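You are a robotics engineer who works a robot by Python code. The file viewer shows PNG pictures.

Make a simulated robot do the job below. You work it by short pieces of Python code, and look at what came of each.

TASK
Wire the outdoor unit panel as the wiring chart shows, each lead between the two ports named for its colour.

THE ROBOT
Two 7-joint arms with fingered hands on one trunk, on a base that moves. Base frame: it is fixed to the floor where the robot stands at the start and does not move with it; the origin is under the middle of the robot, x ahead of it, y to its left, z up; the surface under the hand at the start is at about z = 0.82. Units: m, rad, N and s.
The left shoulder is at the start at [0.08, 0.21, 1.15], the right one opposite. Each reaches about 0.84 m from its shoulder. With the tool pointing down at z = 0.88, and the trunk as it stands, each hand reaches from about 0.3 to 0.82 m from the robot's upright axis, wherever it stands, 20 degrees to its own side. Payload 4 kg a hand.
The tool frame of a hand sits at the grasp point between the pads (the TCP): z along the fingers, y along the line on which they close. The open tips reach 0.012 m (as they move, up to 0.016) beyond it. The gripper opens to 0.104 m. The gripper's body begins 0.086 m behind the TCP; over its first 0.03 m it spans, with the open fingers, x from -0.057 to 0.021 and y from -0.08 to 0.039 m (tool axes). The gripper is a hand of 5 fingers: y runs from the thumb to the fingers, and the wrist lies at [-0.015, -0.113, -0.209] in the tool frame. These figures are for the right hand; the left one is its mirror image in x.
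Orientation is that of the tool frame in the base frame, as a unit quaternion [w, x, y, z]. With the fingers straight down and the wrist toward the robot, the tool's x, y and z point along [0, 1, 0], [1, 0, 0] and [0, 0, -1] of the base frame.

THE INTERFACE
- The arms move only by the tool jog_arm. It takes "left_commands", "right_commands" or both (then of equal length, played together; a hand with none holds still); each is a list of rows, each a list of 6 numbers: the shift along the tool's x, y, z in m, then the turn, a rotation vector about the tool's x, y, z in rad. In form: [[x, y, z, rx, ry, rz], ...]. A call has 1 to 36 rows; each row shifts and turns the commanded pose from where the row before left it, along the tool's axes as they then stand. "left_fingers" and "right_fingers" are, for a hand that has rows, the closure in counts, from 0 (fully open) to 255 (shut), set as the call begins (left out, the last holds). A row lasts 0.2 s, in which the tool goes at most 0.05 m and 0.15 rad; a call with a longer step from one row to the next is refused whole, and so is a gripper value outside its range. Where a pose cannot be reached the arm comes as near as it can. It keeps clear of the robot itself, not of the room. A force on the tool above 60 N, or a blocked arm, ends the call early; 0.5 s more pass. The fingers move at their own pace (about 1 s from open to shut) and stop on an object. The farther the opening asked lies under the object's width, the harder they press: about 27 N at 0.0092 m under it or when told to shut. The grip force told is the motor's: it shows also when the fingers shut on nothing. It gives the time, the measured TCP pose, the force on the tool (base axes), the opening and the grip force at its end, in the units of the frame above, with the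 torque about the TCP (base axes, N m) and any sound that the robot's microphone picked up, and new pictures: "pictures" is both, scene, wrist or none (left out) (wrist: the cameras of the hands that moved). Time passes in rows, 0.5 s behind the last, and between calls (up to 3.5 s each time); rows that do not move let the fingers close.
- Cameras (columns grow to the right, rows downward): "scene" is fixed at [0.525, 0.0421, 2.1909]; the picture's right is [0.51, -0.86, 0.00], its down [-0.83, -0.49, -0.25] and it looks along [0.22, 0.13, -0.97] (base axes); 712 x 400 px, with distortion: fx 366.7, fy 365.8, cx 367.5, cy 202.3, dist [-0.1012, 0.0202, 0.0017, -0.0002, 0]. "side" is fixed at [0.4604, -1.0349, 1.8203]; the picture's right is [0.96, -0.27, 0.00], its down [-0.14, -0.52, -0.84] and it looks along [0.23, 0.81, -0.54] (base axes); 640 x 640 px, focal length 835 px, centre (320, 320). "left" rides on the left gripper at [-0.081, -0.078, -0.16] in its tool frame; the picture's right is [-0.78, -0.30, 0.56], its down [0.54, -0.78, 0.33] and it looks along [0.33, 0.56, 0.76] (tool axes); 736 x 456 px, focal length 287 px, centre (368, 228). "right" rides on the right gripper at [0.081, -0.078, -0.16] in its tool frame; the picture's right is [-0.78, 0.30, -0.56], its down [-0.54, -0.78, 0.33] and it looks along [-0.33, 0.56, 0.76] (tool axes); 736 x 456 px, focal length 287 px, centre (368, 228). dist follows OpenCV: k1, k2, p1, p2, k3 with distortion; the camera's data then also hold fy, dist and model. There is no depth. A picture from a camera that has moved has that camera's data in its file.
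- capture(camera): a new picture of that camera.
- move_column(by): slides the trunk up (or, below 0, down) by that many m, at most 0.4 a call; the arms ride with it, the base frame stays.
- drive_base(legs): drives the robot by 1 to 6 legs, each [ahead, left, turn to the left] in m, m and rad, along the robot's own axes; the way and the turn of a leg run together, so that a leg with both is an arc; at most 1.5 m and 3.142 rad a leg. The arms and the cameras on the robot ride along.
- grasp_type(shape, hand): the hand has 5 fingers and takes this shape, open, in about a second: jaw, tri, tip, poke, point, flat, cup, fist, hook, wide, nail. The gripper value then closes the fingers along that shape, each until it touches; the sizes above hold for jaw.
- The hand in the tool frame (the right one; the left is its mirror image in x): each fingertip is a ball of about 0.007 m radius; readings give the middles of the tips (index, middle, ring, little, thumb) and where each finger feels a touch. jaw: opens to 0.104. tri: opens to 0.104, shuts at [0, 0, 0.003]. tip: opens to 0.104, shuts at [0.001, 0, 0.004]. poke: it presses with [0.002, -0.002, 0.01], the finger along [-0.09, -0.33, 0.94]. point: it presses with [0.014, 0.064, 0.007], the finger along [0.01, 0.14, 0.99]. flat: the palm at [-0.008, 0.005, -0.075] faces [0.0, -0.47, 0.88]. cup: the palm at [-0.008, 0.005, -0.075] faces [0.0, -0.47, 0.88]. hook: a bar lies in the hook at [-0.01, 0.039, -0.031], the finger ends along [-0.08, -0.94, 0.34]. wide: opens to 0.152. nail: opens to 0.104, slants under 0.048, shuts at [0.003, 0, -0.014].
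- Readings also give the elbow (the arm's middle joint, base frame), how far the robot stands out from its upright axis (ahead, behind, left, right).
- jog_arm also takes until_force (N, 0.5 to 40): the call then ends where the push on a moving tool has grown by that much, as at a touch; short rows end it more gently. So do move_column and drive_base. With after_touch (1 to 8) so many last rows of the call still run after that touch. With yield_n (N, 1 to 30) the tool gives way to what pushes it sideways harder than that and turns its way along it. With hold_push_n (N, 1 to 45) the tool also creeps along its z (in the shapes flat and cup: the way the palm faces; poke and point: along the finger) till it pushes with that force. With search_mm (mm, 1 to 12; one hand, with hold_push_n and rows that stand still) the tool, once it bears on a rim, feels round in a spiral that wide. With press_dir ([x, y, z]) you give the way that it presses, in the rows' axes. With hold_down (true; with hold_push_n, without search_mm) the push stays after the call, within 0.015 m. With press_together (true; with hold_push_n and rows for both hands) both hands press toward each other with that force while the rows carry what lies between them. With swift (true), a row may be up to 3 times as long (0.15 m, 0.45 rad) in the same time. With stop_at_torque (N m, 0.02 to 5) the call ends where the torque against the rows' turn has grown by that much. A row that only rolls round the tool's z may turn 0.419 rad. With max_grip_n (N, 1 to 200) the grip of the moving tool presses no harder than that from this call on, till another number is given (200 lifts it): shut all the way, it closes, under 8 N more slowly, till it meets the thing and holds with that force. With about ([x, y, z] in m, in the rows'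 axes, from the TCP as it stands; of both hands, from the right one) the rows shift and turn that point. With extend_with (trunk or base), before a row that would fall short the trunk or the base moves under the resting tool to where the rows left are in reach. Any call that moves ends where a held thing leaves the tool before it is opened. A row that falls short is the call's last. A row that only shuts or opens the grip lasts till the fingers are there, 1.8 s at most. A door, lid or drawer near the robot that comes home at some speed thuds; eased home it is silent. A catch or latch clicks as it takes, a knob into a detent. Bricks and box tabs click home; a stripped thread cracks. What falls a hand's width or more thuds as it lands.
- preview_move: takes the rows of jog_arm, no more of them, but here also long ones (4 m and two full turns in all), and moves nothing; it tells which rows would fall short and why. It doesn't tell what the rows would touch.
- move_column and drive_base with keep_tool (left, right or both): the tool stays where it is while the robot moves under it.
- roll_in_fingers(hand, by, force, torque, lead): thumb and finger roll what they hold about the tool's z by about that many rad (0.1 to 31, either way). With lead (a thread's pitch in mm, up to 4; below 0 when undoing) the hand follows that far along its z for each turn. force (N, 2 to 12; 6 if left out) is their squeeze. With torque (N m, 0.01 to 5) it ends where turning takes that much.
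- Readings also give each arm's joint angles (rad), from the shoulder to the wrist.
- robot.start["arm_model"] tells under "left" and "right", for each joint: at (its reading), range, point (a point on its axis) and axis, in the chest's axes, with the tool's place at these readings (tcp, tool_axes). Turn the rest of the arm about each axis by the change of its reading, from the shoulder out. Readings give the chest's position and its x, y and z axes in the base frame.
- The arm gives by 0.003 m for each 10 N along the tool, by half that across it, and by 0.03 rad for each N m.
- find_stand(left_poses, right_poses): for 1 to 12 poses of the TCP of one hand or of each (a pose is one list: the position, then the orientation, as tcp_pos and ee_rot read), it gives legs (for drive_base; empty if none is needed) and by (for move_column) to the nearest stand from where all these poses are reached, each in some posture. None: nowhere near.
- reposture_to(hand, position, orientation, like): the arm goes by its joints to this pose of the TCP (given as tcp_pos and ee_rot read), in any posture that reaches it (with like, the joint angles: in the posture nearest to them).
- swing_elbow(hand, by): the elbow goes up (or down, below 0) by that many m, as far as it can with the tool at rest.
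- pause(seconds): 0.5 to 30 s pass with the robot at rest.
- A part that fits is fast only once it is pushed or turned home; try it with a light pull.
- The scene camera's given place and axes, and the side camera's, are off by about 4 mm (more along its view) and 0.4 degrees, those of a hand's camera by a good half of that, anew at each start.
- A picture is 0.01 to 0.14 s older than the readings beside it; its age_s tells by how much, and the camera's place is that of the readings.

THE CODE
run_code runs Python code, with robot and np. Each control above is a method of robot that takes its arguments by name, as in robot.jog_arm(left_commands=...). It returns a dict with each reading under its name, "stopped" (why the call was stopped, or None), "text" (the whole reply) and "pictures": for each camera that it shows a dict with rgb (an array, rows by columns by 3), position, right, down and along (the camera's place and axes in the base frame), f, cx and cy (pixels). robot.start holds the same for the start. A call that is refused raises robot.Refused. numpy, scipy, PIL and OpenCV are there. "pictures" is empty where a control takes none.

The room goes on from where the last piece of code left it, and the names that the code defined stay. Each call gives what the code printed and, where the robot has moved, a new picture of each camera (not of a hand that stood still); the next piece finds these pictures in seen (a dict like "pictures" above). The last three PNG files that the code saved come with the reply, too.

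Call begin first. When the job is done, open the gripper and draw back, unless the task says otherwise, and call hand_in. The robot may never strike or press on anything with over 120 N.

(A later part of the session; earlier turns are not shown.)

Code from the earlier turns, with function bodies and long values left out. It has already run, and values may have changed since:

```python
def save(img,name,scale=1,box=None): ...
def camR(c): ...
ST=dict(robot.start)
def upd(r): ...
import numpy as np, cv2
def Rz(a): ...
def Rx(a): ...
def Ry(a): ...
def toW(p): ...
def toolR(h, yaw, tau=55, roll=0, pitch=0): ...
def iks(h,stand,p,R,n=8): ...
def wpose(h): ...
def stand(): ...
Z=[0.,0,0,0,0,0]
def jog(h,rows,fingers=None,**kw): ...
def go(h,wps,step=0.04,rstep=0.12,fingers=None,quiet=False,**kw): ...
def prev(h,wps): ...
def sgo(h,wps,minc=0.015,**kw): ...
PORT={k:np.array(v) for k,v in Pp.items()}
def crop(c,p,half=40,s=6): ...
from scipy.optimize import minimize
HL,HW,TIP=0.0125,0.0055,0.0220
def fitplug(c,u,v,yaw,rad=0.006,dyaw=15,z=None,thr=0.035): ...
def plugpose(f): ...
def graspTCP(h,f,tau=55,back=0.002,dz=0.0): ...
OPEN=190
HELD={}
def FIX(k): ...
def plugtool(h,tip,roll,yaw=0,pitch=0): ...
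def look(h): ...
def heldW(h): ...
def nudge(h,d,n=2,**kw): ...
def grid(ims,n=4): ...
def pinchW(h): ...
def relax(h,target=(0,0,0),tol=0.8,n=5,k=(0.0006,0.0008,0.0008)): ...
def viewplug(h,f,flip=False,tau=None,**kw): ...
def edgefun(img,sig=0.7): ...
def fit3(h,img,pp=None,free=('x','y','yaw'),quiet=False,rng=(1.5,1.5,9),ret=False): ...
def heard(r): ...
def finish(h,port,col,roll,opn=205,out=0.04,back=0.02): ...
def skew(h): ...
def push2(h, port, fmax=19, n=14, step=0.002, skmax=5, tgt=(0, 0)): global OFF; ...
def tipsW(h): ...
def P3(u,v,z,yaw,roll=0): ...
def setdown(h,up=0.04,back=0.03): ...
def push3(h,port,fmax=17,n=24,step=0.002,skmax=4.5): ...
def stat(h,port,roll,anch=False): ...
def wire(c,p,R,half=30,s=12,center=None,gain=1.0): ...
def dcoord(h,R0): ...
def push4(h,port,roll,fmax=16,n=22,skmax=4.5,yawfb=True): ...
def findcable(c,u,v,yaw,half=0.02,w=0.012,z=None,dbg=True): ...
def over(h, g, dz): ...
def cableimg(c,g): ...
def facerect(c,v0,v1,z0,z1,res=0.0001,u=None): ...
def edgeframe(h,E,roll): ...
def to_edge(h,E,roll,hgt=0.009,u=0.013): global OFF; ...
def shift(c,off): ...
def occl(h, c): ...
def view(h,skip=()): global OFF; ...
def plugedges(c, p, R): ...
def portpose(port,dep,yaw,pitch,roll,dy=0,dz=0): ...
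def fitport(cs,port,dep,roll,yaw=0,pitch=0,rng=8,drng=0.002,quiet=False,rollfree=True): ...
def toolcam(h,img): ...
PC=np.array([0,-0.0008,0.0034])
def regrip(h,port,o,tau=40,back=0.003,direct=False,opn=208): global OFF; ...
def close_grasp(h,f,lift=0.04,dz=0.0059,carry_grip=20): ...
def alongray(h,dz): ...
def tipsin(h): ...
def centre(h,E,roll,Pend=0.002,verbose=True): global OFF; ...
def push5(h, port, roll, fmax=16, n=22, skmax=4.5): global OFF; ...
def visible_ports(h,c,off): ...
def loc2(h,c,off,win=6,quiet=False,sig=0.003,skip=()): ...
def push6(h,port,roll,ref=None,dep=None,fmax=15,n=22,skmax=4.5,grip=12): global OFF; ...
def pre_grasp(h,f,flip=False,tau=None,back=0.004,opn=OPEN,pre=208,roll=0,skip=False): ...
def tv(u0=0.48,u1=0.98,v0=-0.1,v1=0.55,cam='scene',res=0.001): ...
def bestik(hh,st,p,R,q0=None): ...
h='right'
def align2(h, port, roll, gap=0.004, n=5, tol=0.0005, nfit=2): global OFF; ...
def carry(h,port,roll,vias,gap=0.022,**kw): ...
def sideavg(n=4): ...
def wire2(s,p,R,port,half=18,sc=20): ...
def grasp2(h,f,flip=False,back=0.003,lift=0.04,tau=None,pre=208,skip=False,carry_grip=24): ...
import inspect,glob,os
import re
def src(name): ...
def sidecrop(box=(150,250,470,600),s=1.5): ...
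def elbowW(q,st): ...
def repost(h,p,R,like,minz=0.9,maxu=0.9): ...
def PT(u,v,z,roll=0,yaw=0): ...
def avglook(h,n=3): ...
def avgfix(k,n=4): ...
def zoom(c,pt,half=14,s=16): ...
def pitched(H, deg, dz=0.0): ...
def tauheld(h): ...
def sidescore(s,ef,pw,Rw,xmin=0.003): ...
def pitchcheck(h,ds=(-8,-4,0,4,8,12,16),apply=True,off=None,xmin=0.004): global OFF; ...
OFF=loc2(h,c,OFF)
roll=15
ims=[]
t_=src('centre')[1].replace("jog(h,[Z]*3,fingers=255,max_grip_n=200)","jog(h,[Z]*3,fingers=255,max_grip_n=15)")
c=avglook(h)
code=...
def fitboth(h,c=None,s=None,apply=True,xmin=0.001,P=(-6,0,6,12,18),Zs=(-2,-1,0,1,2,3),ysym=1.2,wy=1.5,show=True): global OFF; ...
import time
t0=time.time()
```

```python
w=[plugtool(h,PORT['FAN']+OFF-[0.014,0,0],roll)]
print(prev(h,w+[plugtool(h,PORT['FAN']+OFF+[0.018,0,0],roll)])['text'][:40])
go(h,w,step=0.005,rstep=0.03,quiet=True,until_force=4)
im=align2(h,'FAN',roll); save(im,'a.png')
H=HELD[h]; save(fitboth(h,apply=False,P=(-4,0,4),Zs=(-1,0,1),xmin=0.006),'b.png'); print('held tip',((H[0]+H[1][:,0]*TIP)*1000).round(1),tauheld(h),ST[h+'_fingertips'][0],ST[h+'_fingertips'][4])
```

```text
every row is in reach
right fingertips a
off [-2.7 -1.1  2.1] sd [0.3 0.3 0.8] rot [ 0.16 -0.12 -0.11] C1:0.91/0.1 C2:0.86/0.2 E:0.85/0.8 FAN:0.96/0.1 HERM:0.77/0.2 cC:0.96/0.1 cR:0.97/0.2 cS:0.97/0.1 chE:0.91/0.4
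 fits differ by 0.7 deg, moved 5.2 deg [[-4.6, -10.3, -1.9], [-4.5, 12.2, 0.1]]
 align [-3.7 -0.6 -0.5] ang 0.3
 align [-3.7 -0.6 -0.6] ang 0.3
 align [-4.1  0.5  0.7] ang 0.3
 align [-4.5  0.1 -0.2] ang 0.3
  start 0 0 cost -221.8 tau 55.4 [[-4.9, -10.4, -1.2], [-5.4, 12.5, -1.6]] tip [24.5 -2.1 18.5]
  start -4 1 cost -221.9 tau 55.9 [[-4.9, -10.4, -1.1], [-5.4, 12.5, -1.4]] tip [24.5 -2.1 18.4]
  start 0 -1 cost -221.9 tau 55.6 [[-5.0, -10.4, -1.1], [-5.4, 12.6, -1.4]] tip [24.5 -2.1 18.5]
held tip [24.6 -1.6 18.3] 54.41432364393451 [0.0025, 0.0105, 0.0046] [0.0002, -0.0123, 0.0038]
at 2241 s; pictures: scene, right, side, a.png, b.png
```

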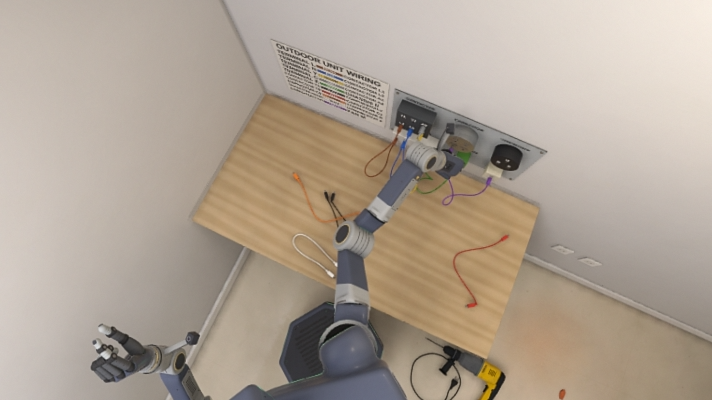

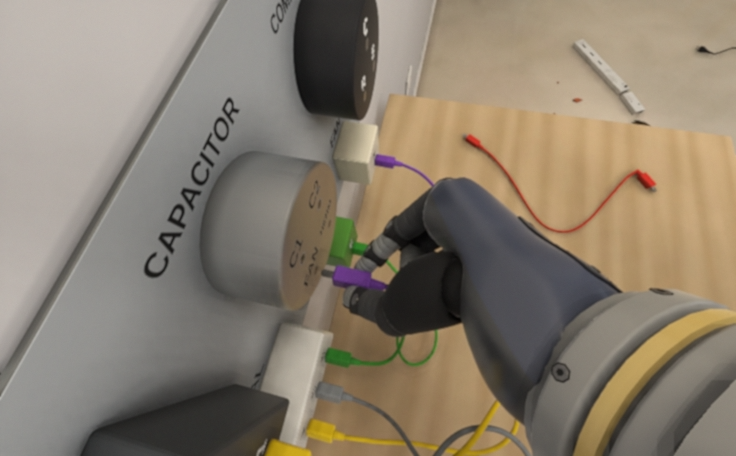

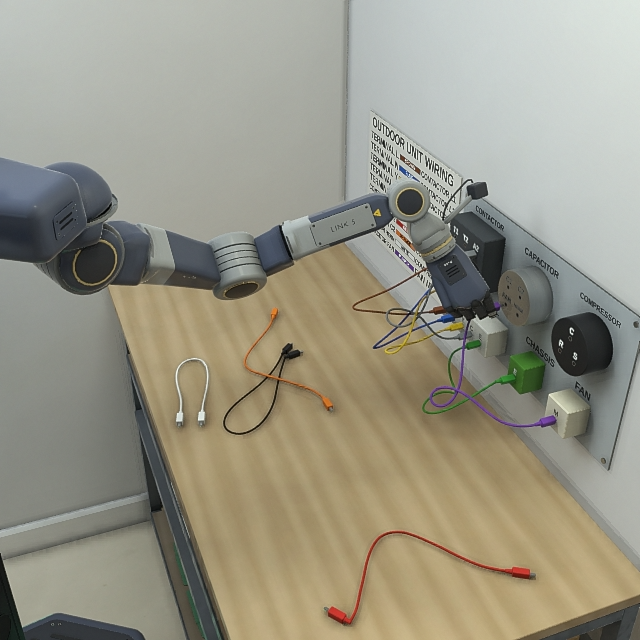

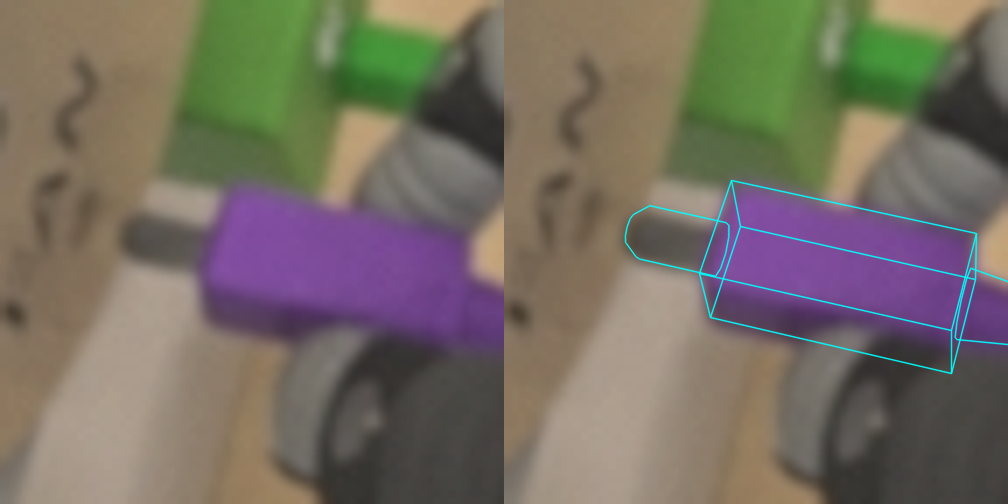

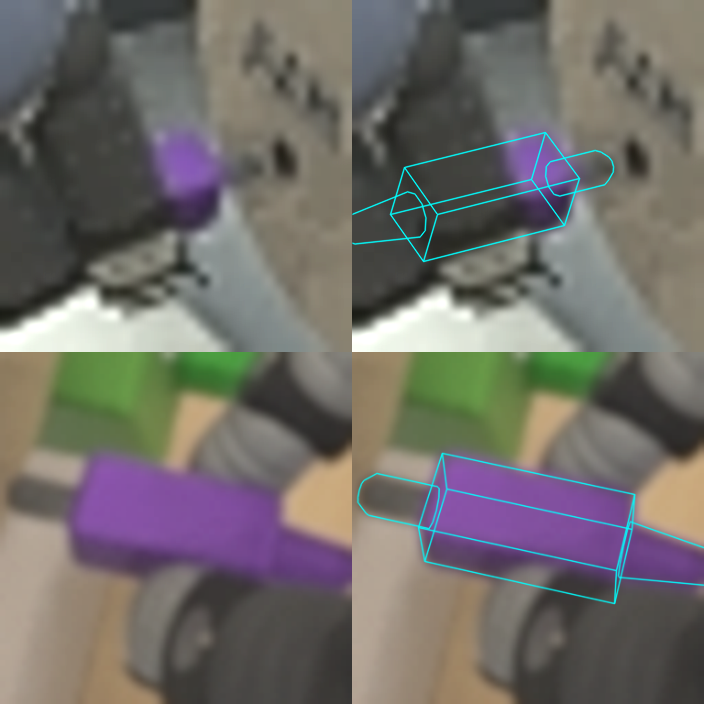

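```python
t_=src('push6')[1].replace("def push6(","def push7(").replace("        if free:\n            t=(tipnow","        if free:\n            HELD[h]=fit3(h,v['rgb'],quiet=True,rng=(0.75,1.0,4.5))\n            t=(tipnow").replace("if free: d=np.r_[0.0015,np.clip(-0.6*t[1:],-0.001,0.001)]","if free: d=np.r_[0.0015 if (np.hypot(t[1],t[2])<0.0009 or dep<-0.003) else 0.0002,np.clip(-0.6*t[1:],-0.001,0.001)]").replace("(F[0]<-12.5 and dep<0.0034)","(F[0]<-12.5 and dep<0.0034) or (F[0]<-6 and dep<0.0012)").replace("n=22","n=26")
assert 'rng=(0.75' in t_ and '0.0002' in t_
open('lib45.py','w').write(t_); exec(t_); files=sorted(glob.glob('lib*.py'),key=lambda s:int(re.findall(r'\d+',s)[0]))
sn,ims=push7(h,'FAN',roll); print(sn); save(grid(ims[-8:]),'a.png')
```

```text
dep -4.6 tip [ 0.5 -0.4] e [ 0.1 -0.4] F [ 0.1 -0.4 -0.3] g5 sk0.0 
 dep -2.3 tip [ 0.6 -0.2] e [ 0.2 -0.2] F [ 0.3 -0.  -0.5] g6 sk0.0 
 dep -1.0 tip [-0.4  0.7] e [-0.3  0.7] F [ 0.2  0.2 -0.2] g6 sk0.0 
 dep -0.2 tip [0.3 0.4] e [-0.6 -0.2] F [-0.9 -0.  -0.2] g6 sk1.2 
 dep 0.9 n img 0.6 pinch 0.6 e [ 0.5 -0.2] F [-1.6  0.  -0.6] g6 sk3.8 
 dep 1.5 n img -0.2 pinch 0.1 e [-0.1 -0. ] F [-2.7  0.1 -0.3] g12 sk1.9 
 dep 1.9 n img -0.7 pinch -0.5 e [-0.6  0.2] F [-4.3 -0.  -0.5] g11 sk1.2 
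 dep 3.0 n img -0.1 pinch -0.9 e [-0.1  0.9] F [-6.  -0.3 -0.7] g12 sk1.5 
 dep 3.5 n img 0.0 pinch -0.7 e [0.1 0.9] F [-8.2 -0.3 -0.4] g12 sk1.5 
 dep 3.7 n img 0.0 pinch -0.7 e [-0.3  0. ] F [-9.5 -0.4 -0.7] g12 sk1.5 
 dep 3.7 n img 0.3 pinch -0.2 e [ 0.1 -0. ] F [-12.2   0.3  -0.4] g12 sk1.2 
 dep 3.9 n img 0.4 pinch -0.6 e [-0.4 -0.9] F [-14.1   0.2  -1.4] g12 sk1.7 
 dep 4.5 n img 0.7 pinch -0.1 e [ 0.1 -0.7] F [-13.9   0.   -1. ] g12 sk1.7 
NO PORTS ['C1', 'C2', 'HERM']
 dep 13.7 n img 0.6 pinch 1.2 e [1.7 1.7] F [-5.8  1.8 -0.7] g12 sk5.7 
 ABORT
False
at 2258 s; pictures: scene, right, side, a.png
```

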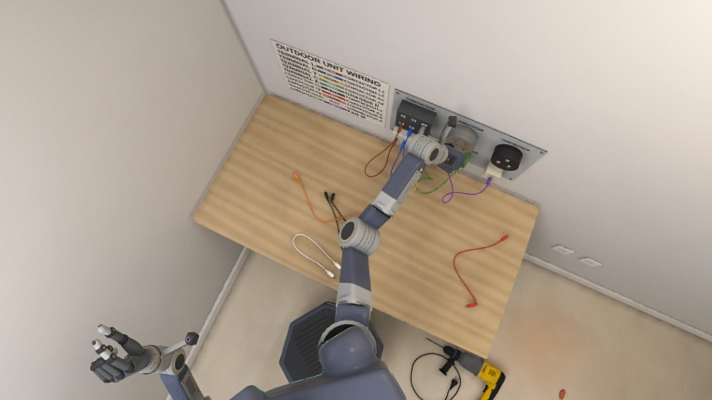

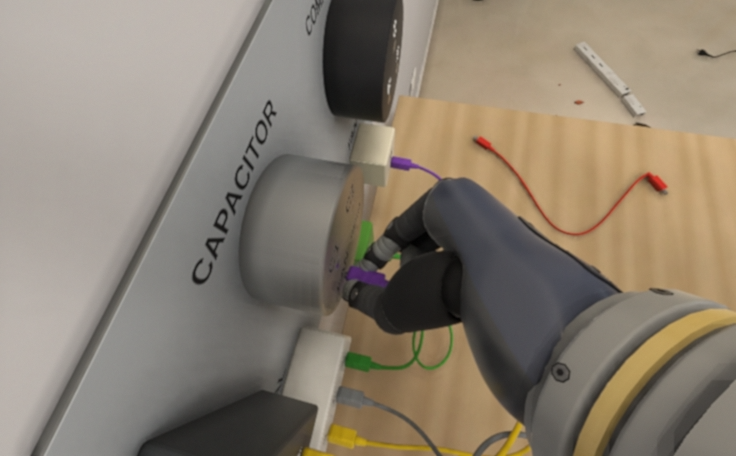

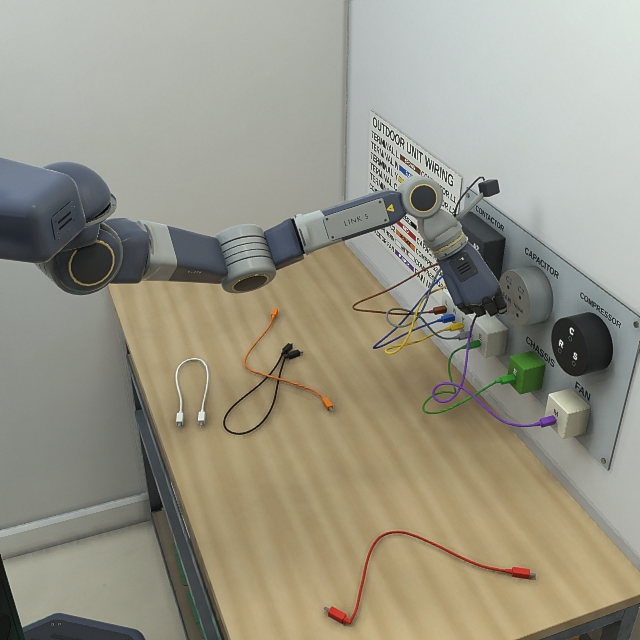

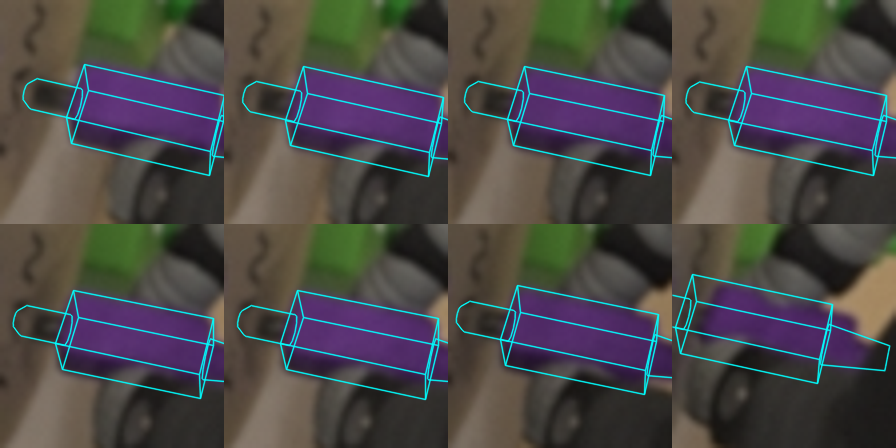

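```python
print(heard(ST),ST.get('text','')[-200:] if 'text' in ST else '')
r=relax(h,(-1,0,0),tol=0.8,n=5,k=(0.0005,0.0005,0.0005)); print(toW(r[h+'_mean force']).round(1),heard(r))
c=avglook(h); z1=crop(c,PORT['FAN']+OFF-[0.012,0,0],32,7)[0]
s=avgfix('side'); z2=crop(s,PORT['FAN']-[0.012,0,0],32,7)[0]
save(np.hstack([z1,z2]),'a.png'); print(((tipsW(h)[[0,4]]-PORT['FAN']-OFF)@Rx(np.radians(roll))*1000).round(1))
```

```text
[] ing: [0.1853, 0.0582, 1.063]
stands out: [0.466, 0.27, 0.372, 0.798]
chest position: [0.1838, 0.0566, 1.2903]
chest axes: [[0.4868, 0.8735, -0.0018], [-0.8735, 0.4868, -0.0002], [0.0007, 0.0016, 1.0]]
[-0.7 -0.4  0.3] []
[[-8.8 -5.7 -2.5]
 [-8.8 10.9 -0.9]]
at 2264 s; pictures: scene, side, a.png
```

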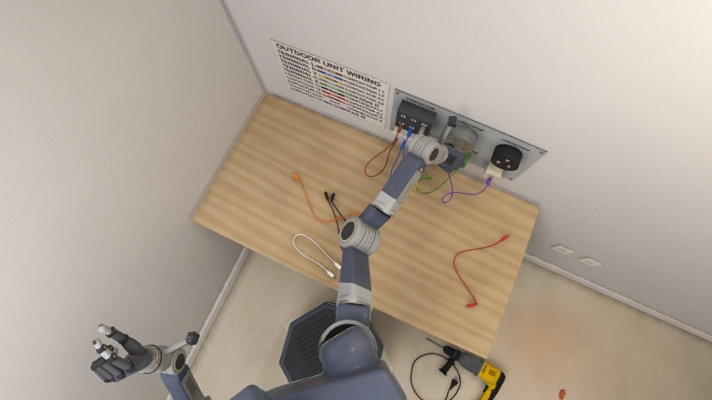

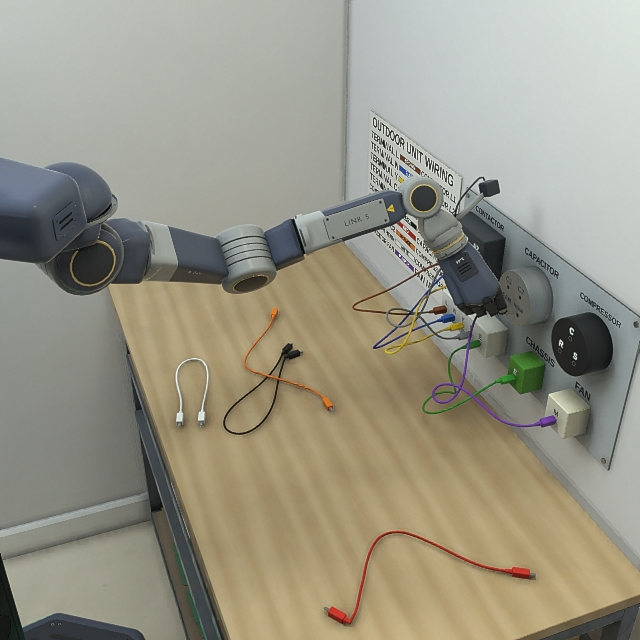

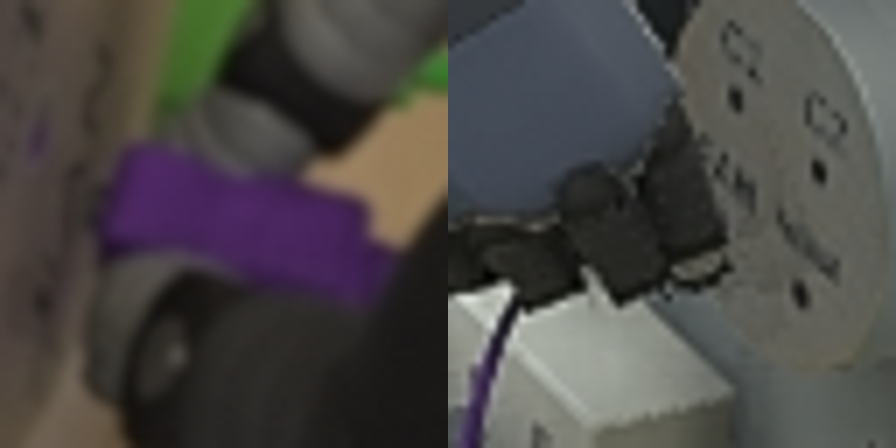

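```python
r=jog(h,[Z]*3,fingers=255,max_grip_n=3); print(heard(r))
r=jog(h,[Z]*4,fingers=212); print(heard(r),toW(r[h+'_mean force']).round(1))
c=avglook(h); z1=crop(c,PORT['FAN']+OFF-[0.012,0,0],32,7)[0]
save(z1,'a.png'); print(((tipsW(h)[[0,4]]-PORT['FAN']-OFF)@Rx(np.radians(roll))*1000).round(1))
```

```text
[]
[] [-0.1 -0.1  0.1]
[[-10.8 -13.6  -2.5]
 [ -8.8  20.   -1.9]]
at 2268 s; pictures: scene, right, side, a.png
```

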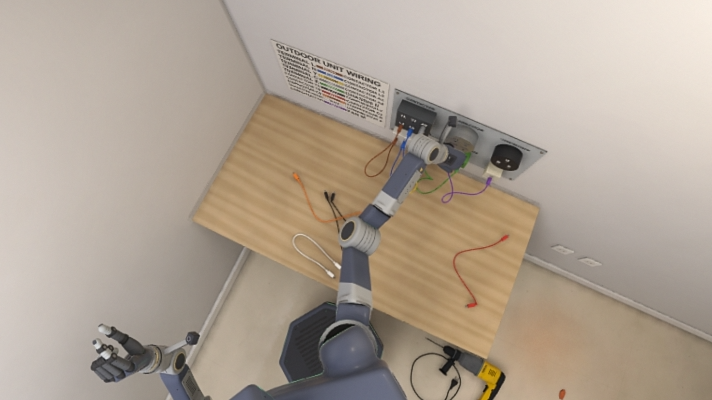

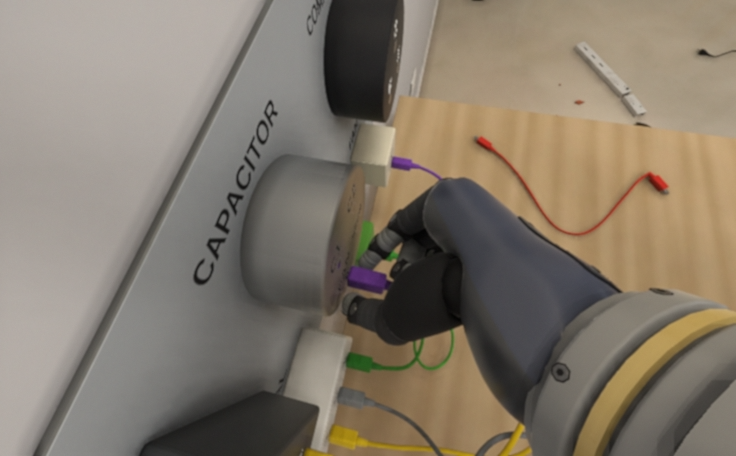

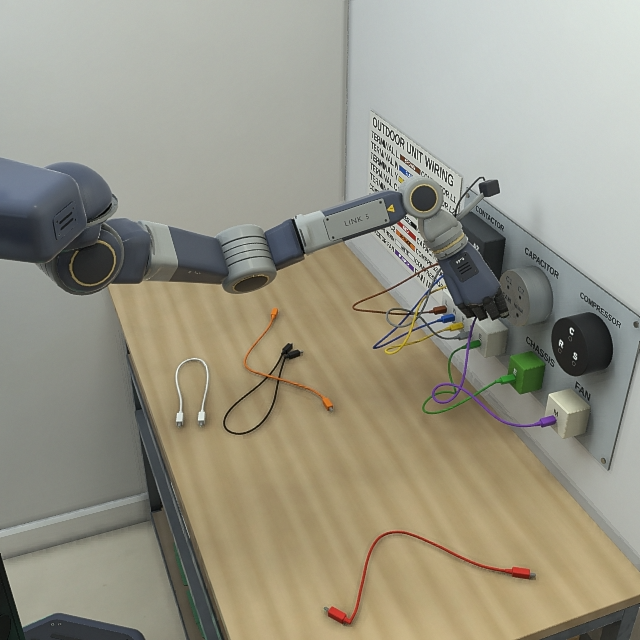

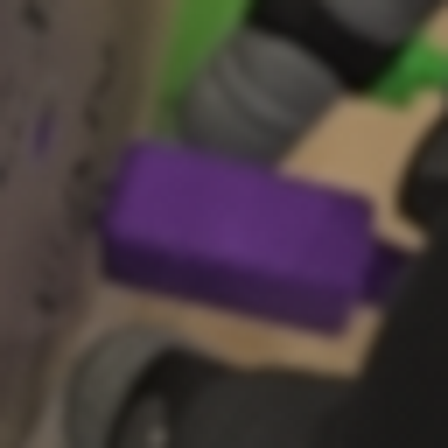

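```python
HELD.pop(h,None); Q=Rx(np.radians(roll))
nudge(h,Q@[-0.003,-0.003,0],3,until_force=3)
r=jog(h,[Z]*2,fingers=206)
r=nudge(h,Q@[-0.008,0,0.024],8,until_force=3); print(r['stopped'])
def hov(port,roll,tau=42,d=(-0.04,0,0.03)):
    Q=Rx(np.radians(roll)); R=toolR(h,0,tau,roll); return PORT[port]+OFF+Q@np.array(d)-R@PC,R
go(h,[hov('FAN',10)],step=0.006,rstep=0.05,quiet=True,until_force=4); v1=view(h,('FAN',)); 
s=avgfix('side')
go(h,[hov('FAN',45)],step=0.006,rstep=0.06,quiet=True,until_force=4); v2=view(h,('FAN',))
o=fitport([v1,v2],'FAN',0.006,roll,drng=0.003)
save(np.vstack([wire(v,*portpose('FAN',*o),half=30,s=6,gain=1.3) for v in (v1,v2)]+[wire(s,*portpose('FAN',*o),half=18,s=10,gain=1.3)]),'a.png')
```

```text
None
fitport dep 7.4 yaw 0.1 pitch -2.3 roll 17.2 lat 0.1,-0.0 rear n -0.3 r 2.3 score 135
at 2277 s; pictures: scene, right, side, a.png
```

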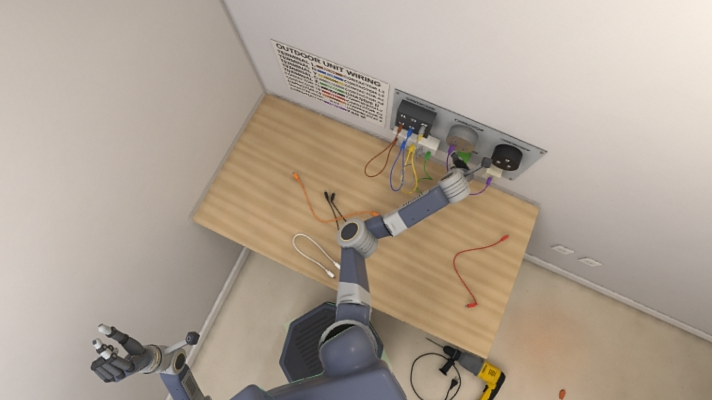

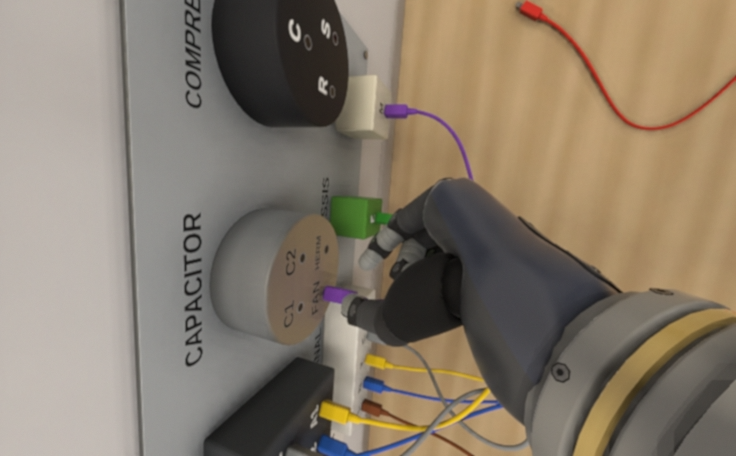

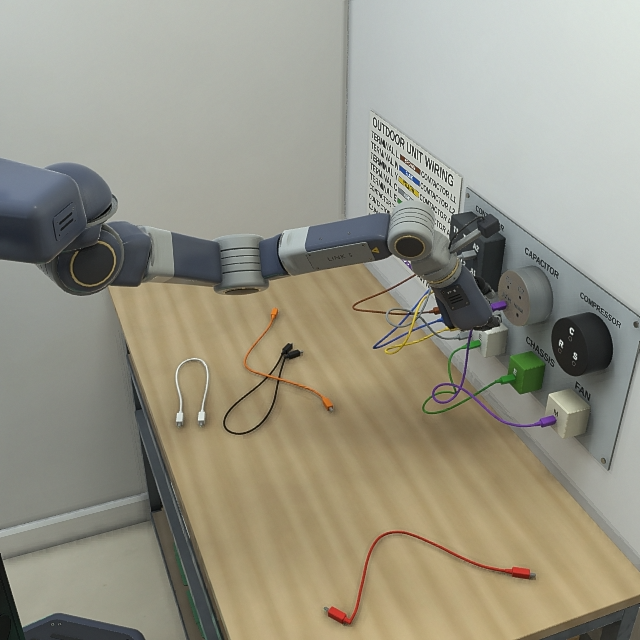

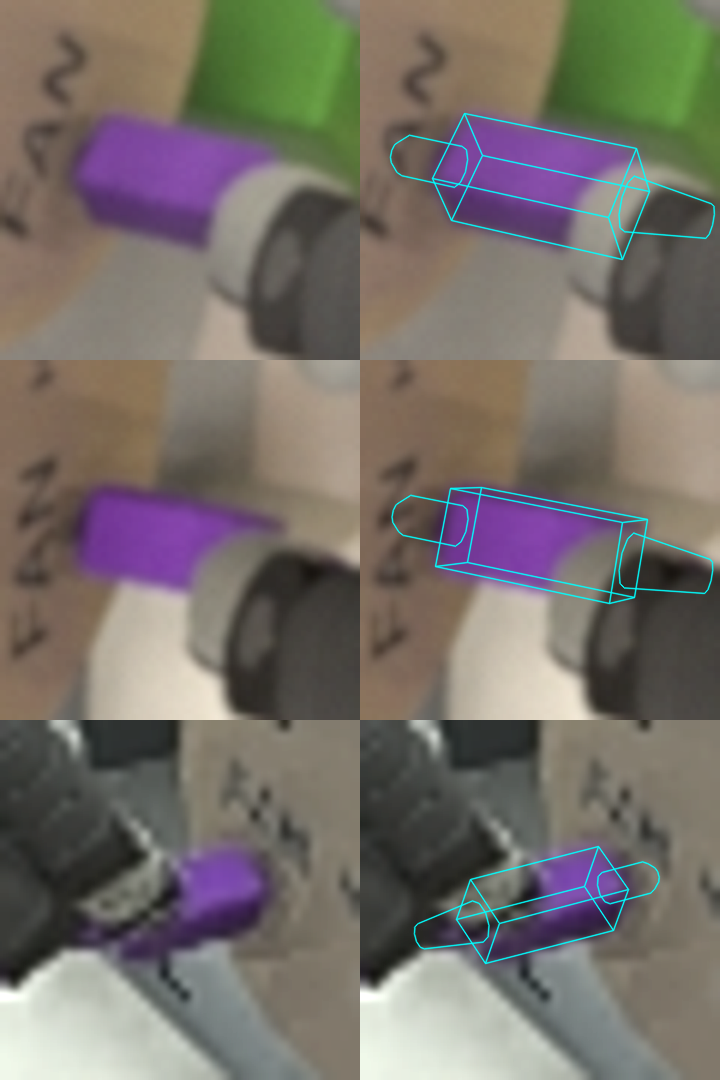

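```python
v=regrip(h,'FAN',o,tau=42,back=0.005)
r=jog(h,[Z]*6,fingers=255,max_grip_n=8); r=jog(h,[Z]*2,fingers=255,max_grip_n=13); print(toW(r[h+'_mean force']).round(1),heard(r))
print(((tipsW(h)[[0,4]]-PORT['FAN']-OFF)@Rx(np.radians(o[3]))*1000).round(1))
sn,ims=push2(h,'FAN',fmax=15,n=10,step=0.0015); print(sn); save(grid(ims[-8:]),'a.png')
```

```text
pinch err [-0.5  1.   0.8]
 pinch err [-0.3 -0.5 -0.4]
 pinch err [0.5 0.7 0.5]
 pinch err [-0.2 -0.3 -0.1]
[-0.1  0.5  0.3] []
[[-16.9 -11.    0.3]
 [-20.1   9.9  -0.3]]
 pinch [-18.5  -0.5  -0.2] F [-0.1  0.3 -0. ] g13 sk0.0 
 pinch [-18.5  -0.3   0.4] F [-2.1  0.3  0.2] g13 sk0.0 
 pinch [-18.   -0.8   0.9] F [-4.7  0.3 -0.3] g13 sk0.0 ['heard: snap']
True
at 2291 s; pictures: scene, right, side, a.png
```

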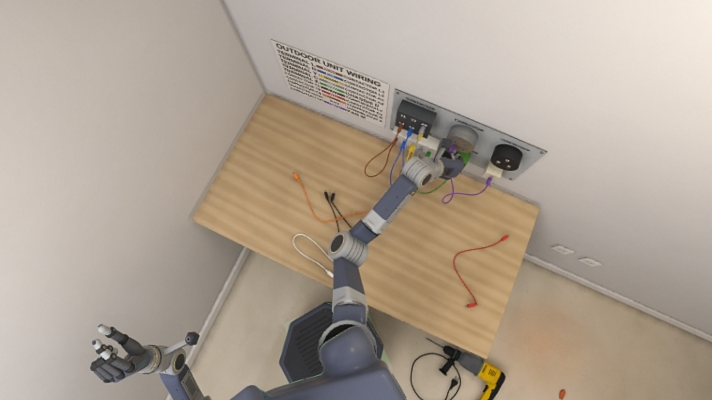

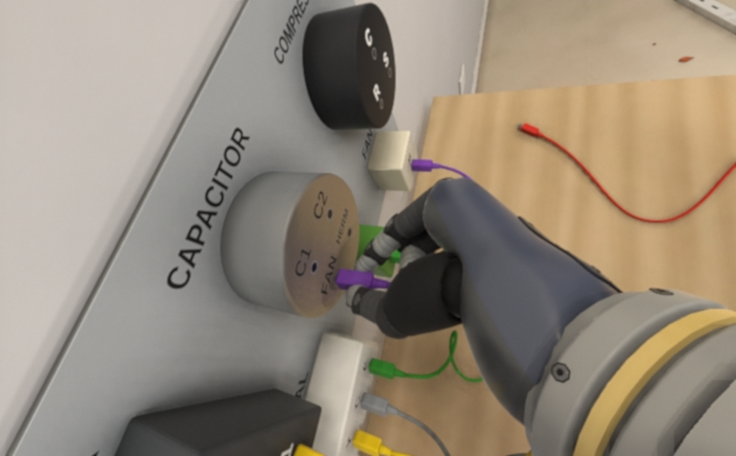

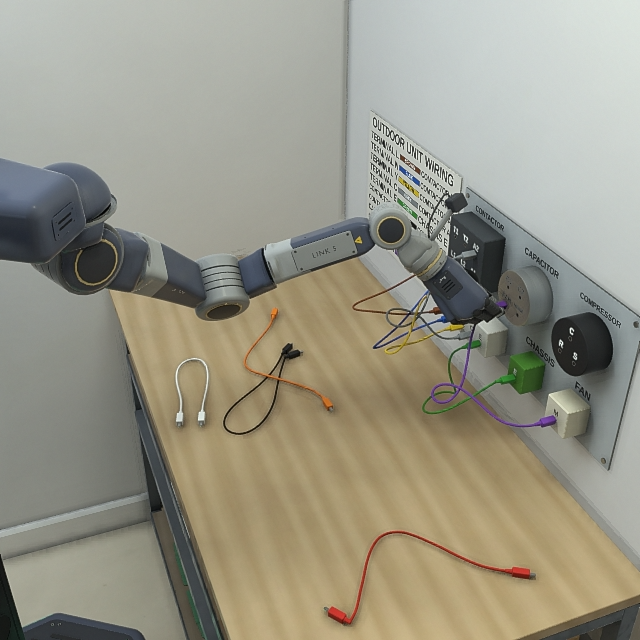

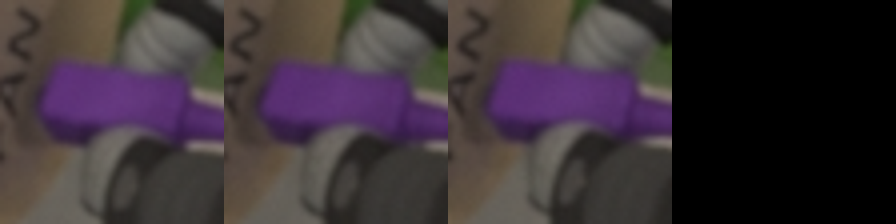

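```python
im=finish(h,'FAN','purple',17,opn=208,out=0.03,back=0.015)
go(h,[hov('FAN',25,d=(-0.055,0,0.035))],step=0.008,rstep=0.05,quiet=True,until_force=4); v1=view(h)
o=fitport([v1],'FAN',0.0085,17); save(wire(v1,*portpose('FAN',*o),half=30,s=6,gain=1.3),'a.png')
sgo(h,[(np.array([0.93,-0.10,1.15]),toolR(h,0,45,10)),(np.array([0.80,-0.12,1.10]),toolR(h,10,50))],quiet=True,step=0.02,fingers=OPEN)
print('elbow',toW(ST[h+'_elbow']).round(2),ST[h+'_joint angles'])
```

```text
seat F [-10.   -0.6  -0.3] []
 pull F [ 3.6  0.  -0.7] moved -1.7
fitport dep 8.5 yaw 0.8 pitch -0.1 roll 17.8 lat -0.0,-0.0 rear n -0.8 r 0.0 score 93
elbow [0.49 0.07 1.02] [0.246, 0.459, 0.904, 2.213, -0.654, -1.522, 1.026]
at 2307 s; pictures: scene, right, side, a.png
```

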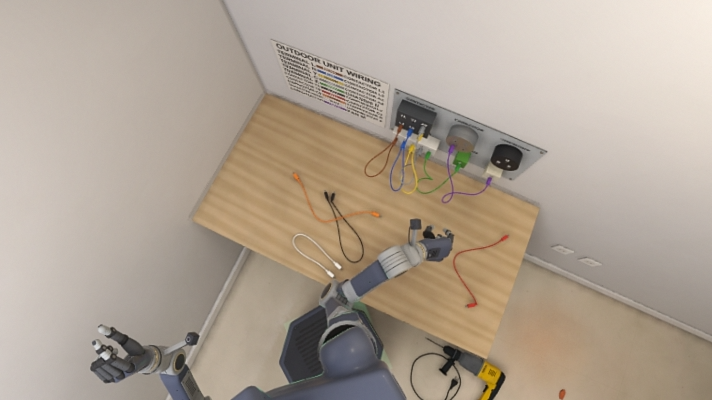

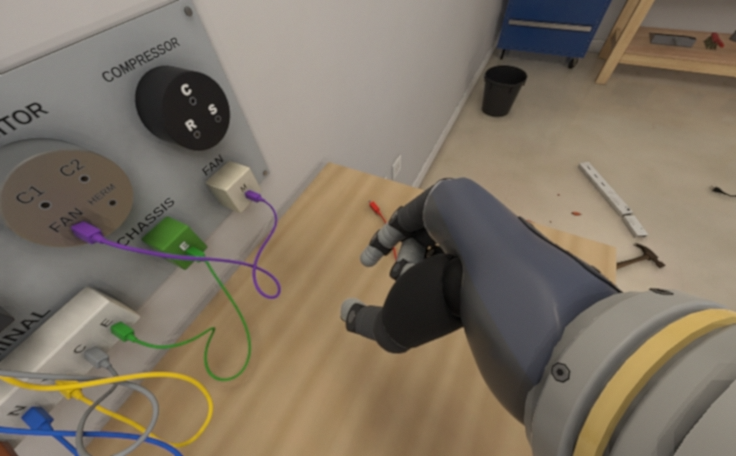

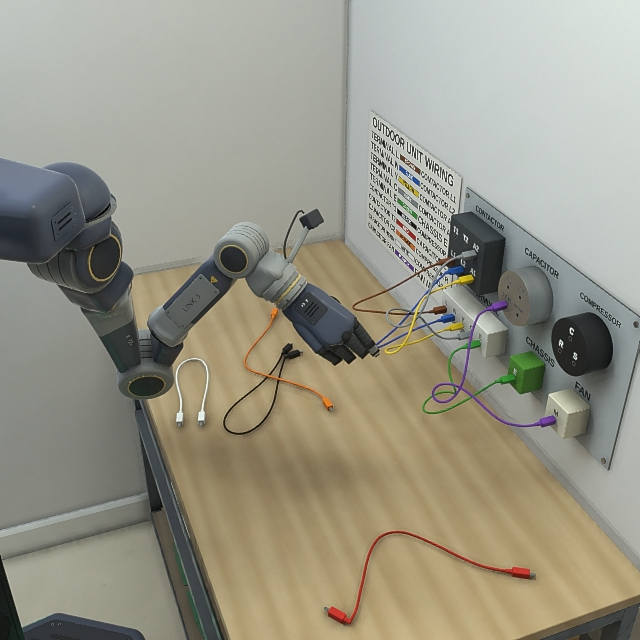

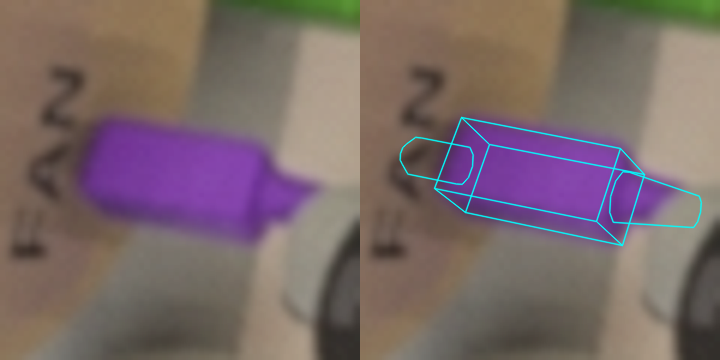

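```python
s=avgfix('scene',2); save(tv(0.48,0.95,-0.05,0.55,'side'),'b.png')
st=stand()
for zc in (1.29,1.36):
  for tau in (45,55):
    p,R=graspTCP(h,(0.585,0.135,-103),tau); st2=st[:3]+(zc,)
    qs=iks(h,st2,p,R,n=16); seen_=[]
    print(zc,tau)
    for q in qs:
        if all(np.abs(q-x).max()>0.4 for x in seen_): seen_.append(q); print('  ',q.round(2),(elbowW(q,st)+[0,0,zc-st[3]]).round(2))
```

```text
1.29 45
   [ 0.74  0.85 -1.54  0.78  1.53 -1.93 -1.54] [0.63 0.01 1.09]
   [ 0.72  0.98 -1.84  0.78 -1.3   1.8   1.59] [0.66 0.03 1.13]
   [-0.24  0.95  1.78  0.78 -1.47 -1.96 -2.36] [0.48 0.22 1.12]
1.29 55
   [ 0.91  0.86 -1.61  1.    1.53 -1.83 -1.55] [ 0.64 -0.03  1.1 ]
   [-0.26  1.14  2.09  1.    1.43  1.73  0.57] [0.49 0.25 1.17]
1.36 45
   [ 0.46  0.74 -1.09  0.35  1.14 -1.87 -1.8 ] [0.59 0.06 1.13]
   [ 0.05  0.72  0.94  0.35 -0.67 -1.93 -2.08] [0.51 0.14 1.13]
1.36 55
   [ 0.73  0.69 -1.28  0.69  1.21 -1.81 -1.76] [0.59 0.01 1.12]
   [-0.19  0.74  1.45  0.69 -0.99 -1.88 -2.37] [0.47 0.17 1.14]
   [ 0.75  0.82 -1.66  0.69 -1.57  1.69  1.4 ] [0.63 0.01 1.16]
   [-0.15  0.94  1.98  0.69  1.59  1.7   0.71] [0.5  0.21 1.19]
at 2307 s; pictures: b.png
```

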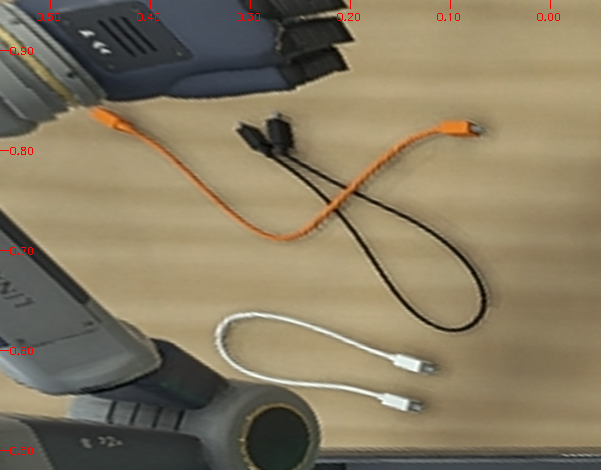

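```python
sgo(h,[(np.array([0.76,0.05,1.0]),toolR(h,30,55))],quiet=True); print('elbow',toW(ST[h+'_elbow']).round(2),ST[h+'_joint angles'])
upd(robot.swing_elbow(hand=h,by=-0.3)); print('elbow',toW(ST[h+'_elbow']).round(2),ST[h+'_joint angles'])
p,R=graspTCP(h,(0.547,0.15,80),60)
for q in iks(h,stand(),p,R,n=6): print('  ',q.round(2),elbowW(q,stand()).round(2))
```

```text
elbow [ 0.38 -0.05  0.99] [-0.253, -0.087, 0.686, 2.171, -0.604, -1.534, 1.644]
elbow [ 0.38 -0.05  0.99] [-0.253, -0.086, 0.686, 2.169, -0.606, -1.532, 1.642]
   [ 0.22 -0.81 -0.18  1.99 -0.86 -0.57  1.77] [ 0.24 -0.18  1.1 ]
at 2309 s; pictures: scene, right, side
```

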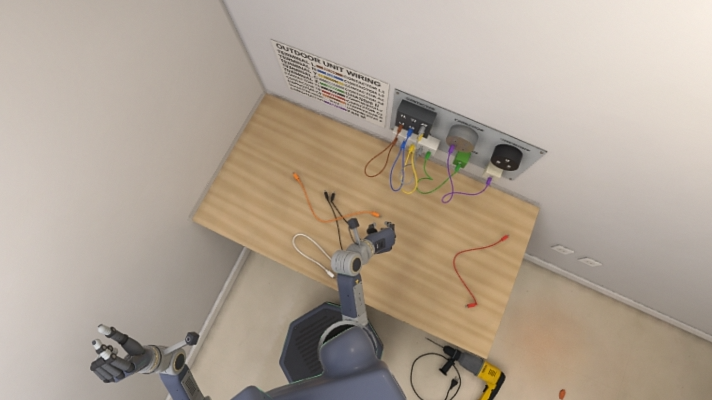

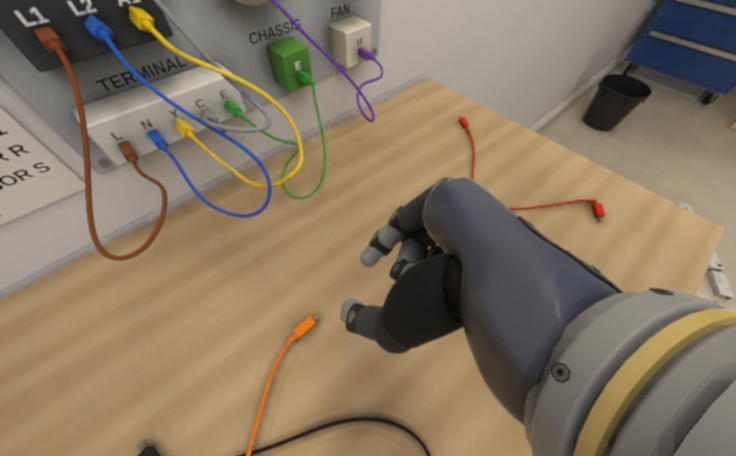

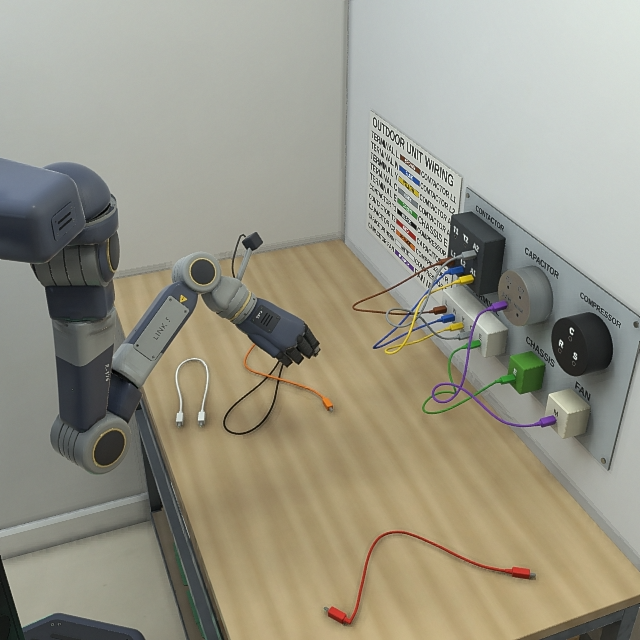

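```python
sgo(h,[(np.array([0.66,0.10,0.93]),toolR(h,60,60))],quiet=True); print('elbow',toW(ST[h+'_elbow']).round(2),ST[h+'_joint angles'])
f,c=viewplug(h,(0.547,0.152,-101),flip=True,tau=60,thr=0.03); print('elbow',toW(ST[h+'_elbow']).round(2),ST[h+'_joint angles'])
f2=fitplug(c,0.586,0.139,-108); print(np.round(f2,4))
save(np.vstack([wire(c,*plugpose(f),half=40,s=5),wire(c,*plugpose(f2),half=40,s=5)]),'a.png')
```

```text
elbow [ 0.35 -0.2   1.06] [-0.361, -0.62, 0.401, 2.244, -0.454, -1.203, 1.822]
plug (0.5485, 0.1498, -106.6912)
elbow [ 0.34 -0.27  1.15] [-0.347, -0.998, -0.052, 2.204, -0.918, -0.883, 2.189]
[   0.5872    0.1382 -107.6658]
at 2313 s; pictures: scene, right, side, a.png
```

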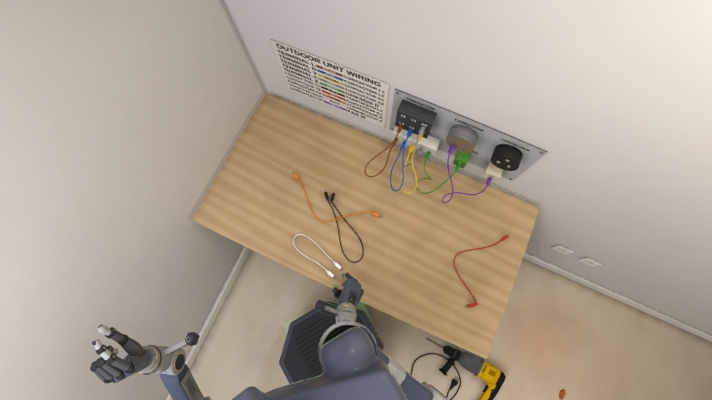

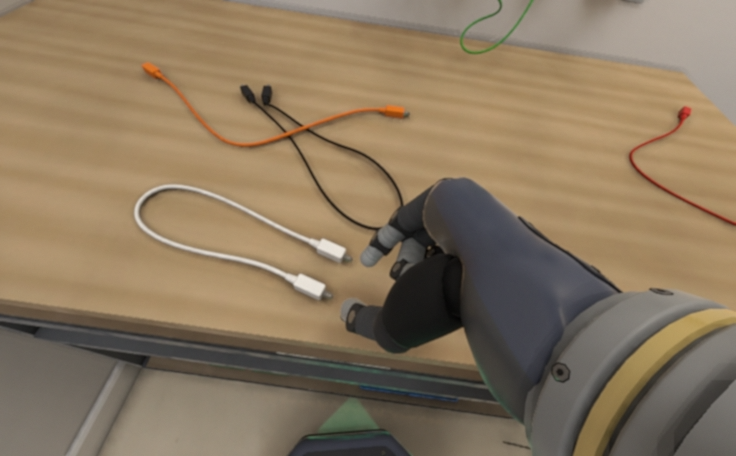

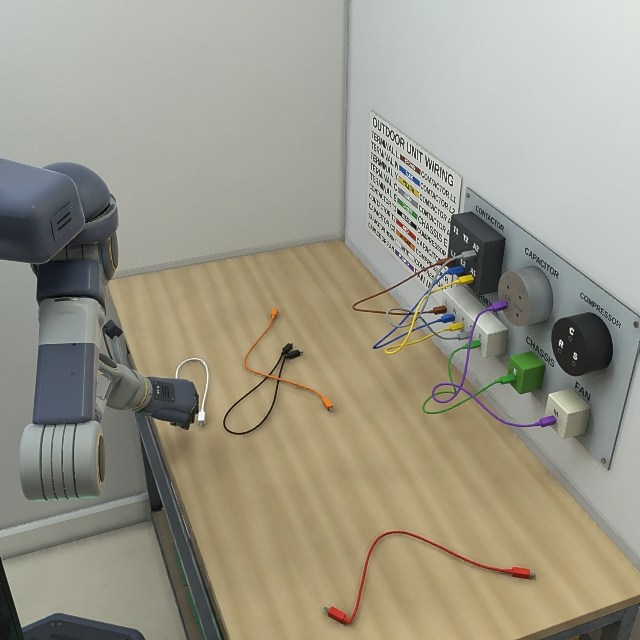

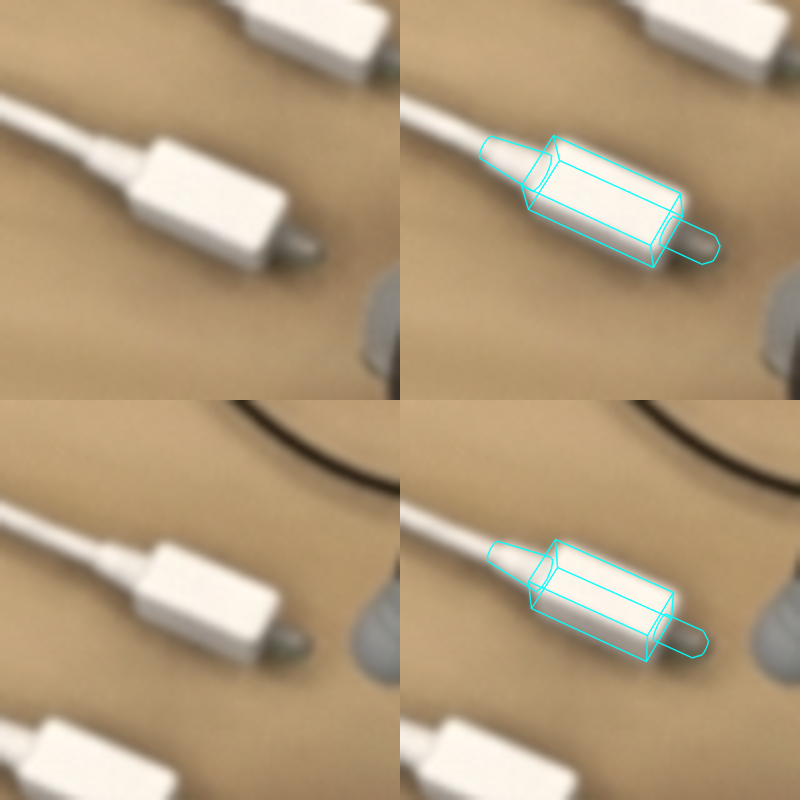

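```python
im=grasp2(h,f,flip=True,back=-0.002,tau=60,pre=211,carry_grip=20); save(im,'a.png'); print('elbow',toW(ST[h+'_elbow']).round(2),ST[h+'_joint angles'])
TP=lambda u,v,z,yaw,tau=60:(np.array([u,v,z]),toolR(h,yaw,tau))
w=[TP(0.62,0.14,0.95,65),TP(0.72,0.12,1.10,45),TP(0.78,0.05,1.25,30)]
print(prev(h,w)['text'][:200])
```

```text
touch 0.4/1.1N 2.2/1.4N 2.4/5.5N {4: [-2.0, -0.0, -11.0]} tips z [ 9.2 10.4]
inhand fit {'x': -1.1, 'y': 2.7, 'yaw': 2.7}
fit3 {'x': 3.8, 'y': -0.3, 'yaw': -0.8} score 0.95 n=52
fit3 {'x': 0.4, 'y': -0.2, 'yaw': 2.0} score 0.85 n=46
e 1.5 F [-0.  -0.1  0.9] g 9 tips in plug frame mm [[-4.5, 10.8, 2.5], [-3.9, -11.8, 2.7]]
elbow [ 0.34 -0.22  1.08] [-0.265, -0.738, -0.124, 2.131, -0.874, -1.07, 2.079]
every row is in reach
right fingertips at the last pose, as now bent (base frame): [[0.78, 0.119, 1.247], [0.74, 0.106, 1.295], [0.724, 0.099, 1.293], [0.713, 0.092, 1.292], [0.765, 0.136, 1.247]]
at 2327 s; pictures: scene, right, side, a.png
```

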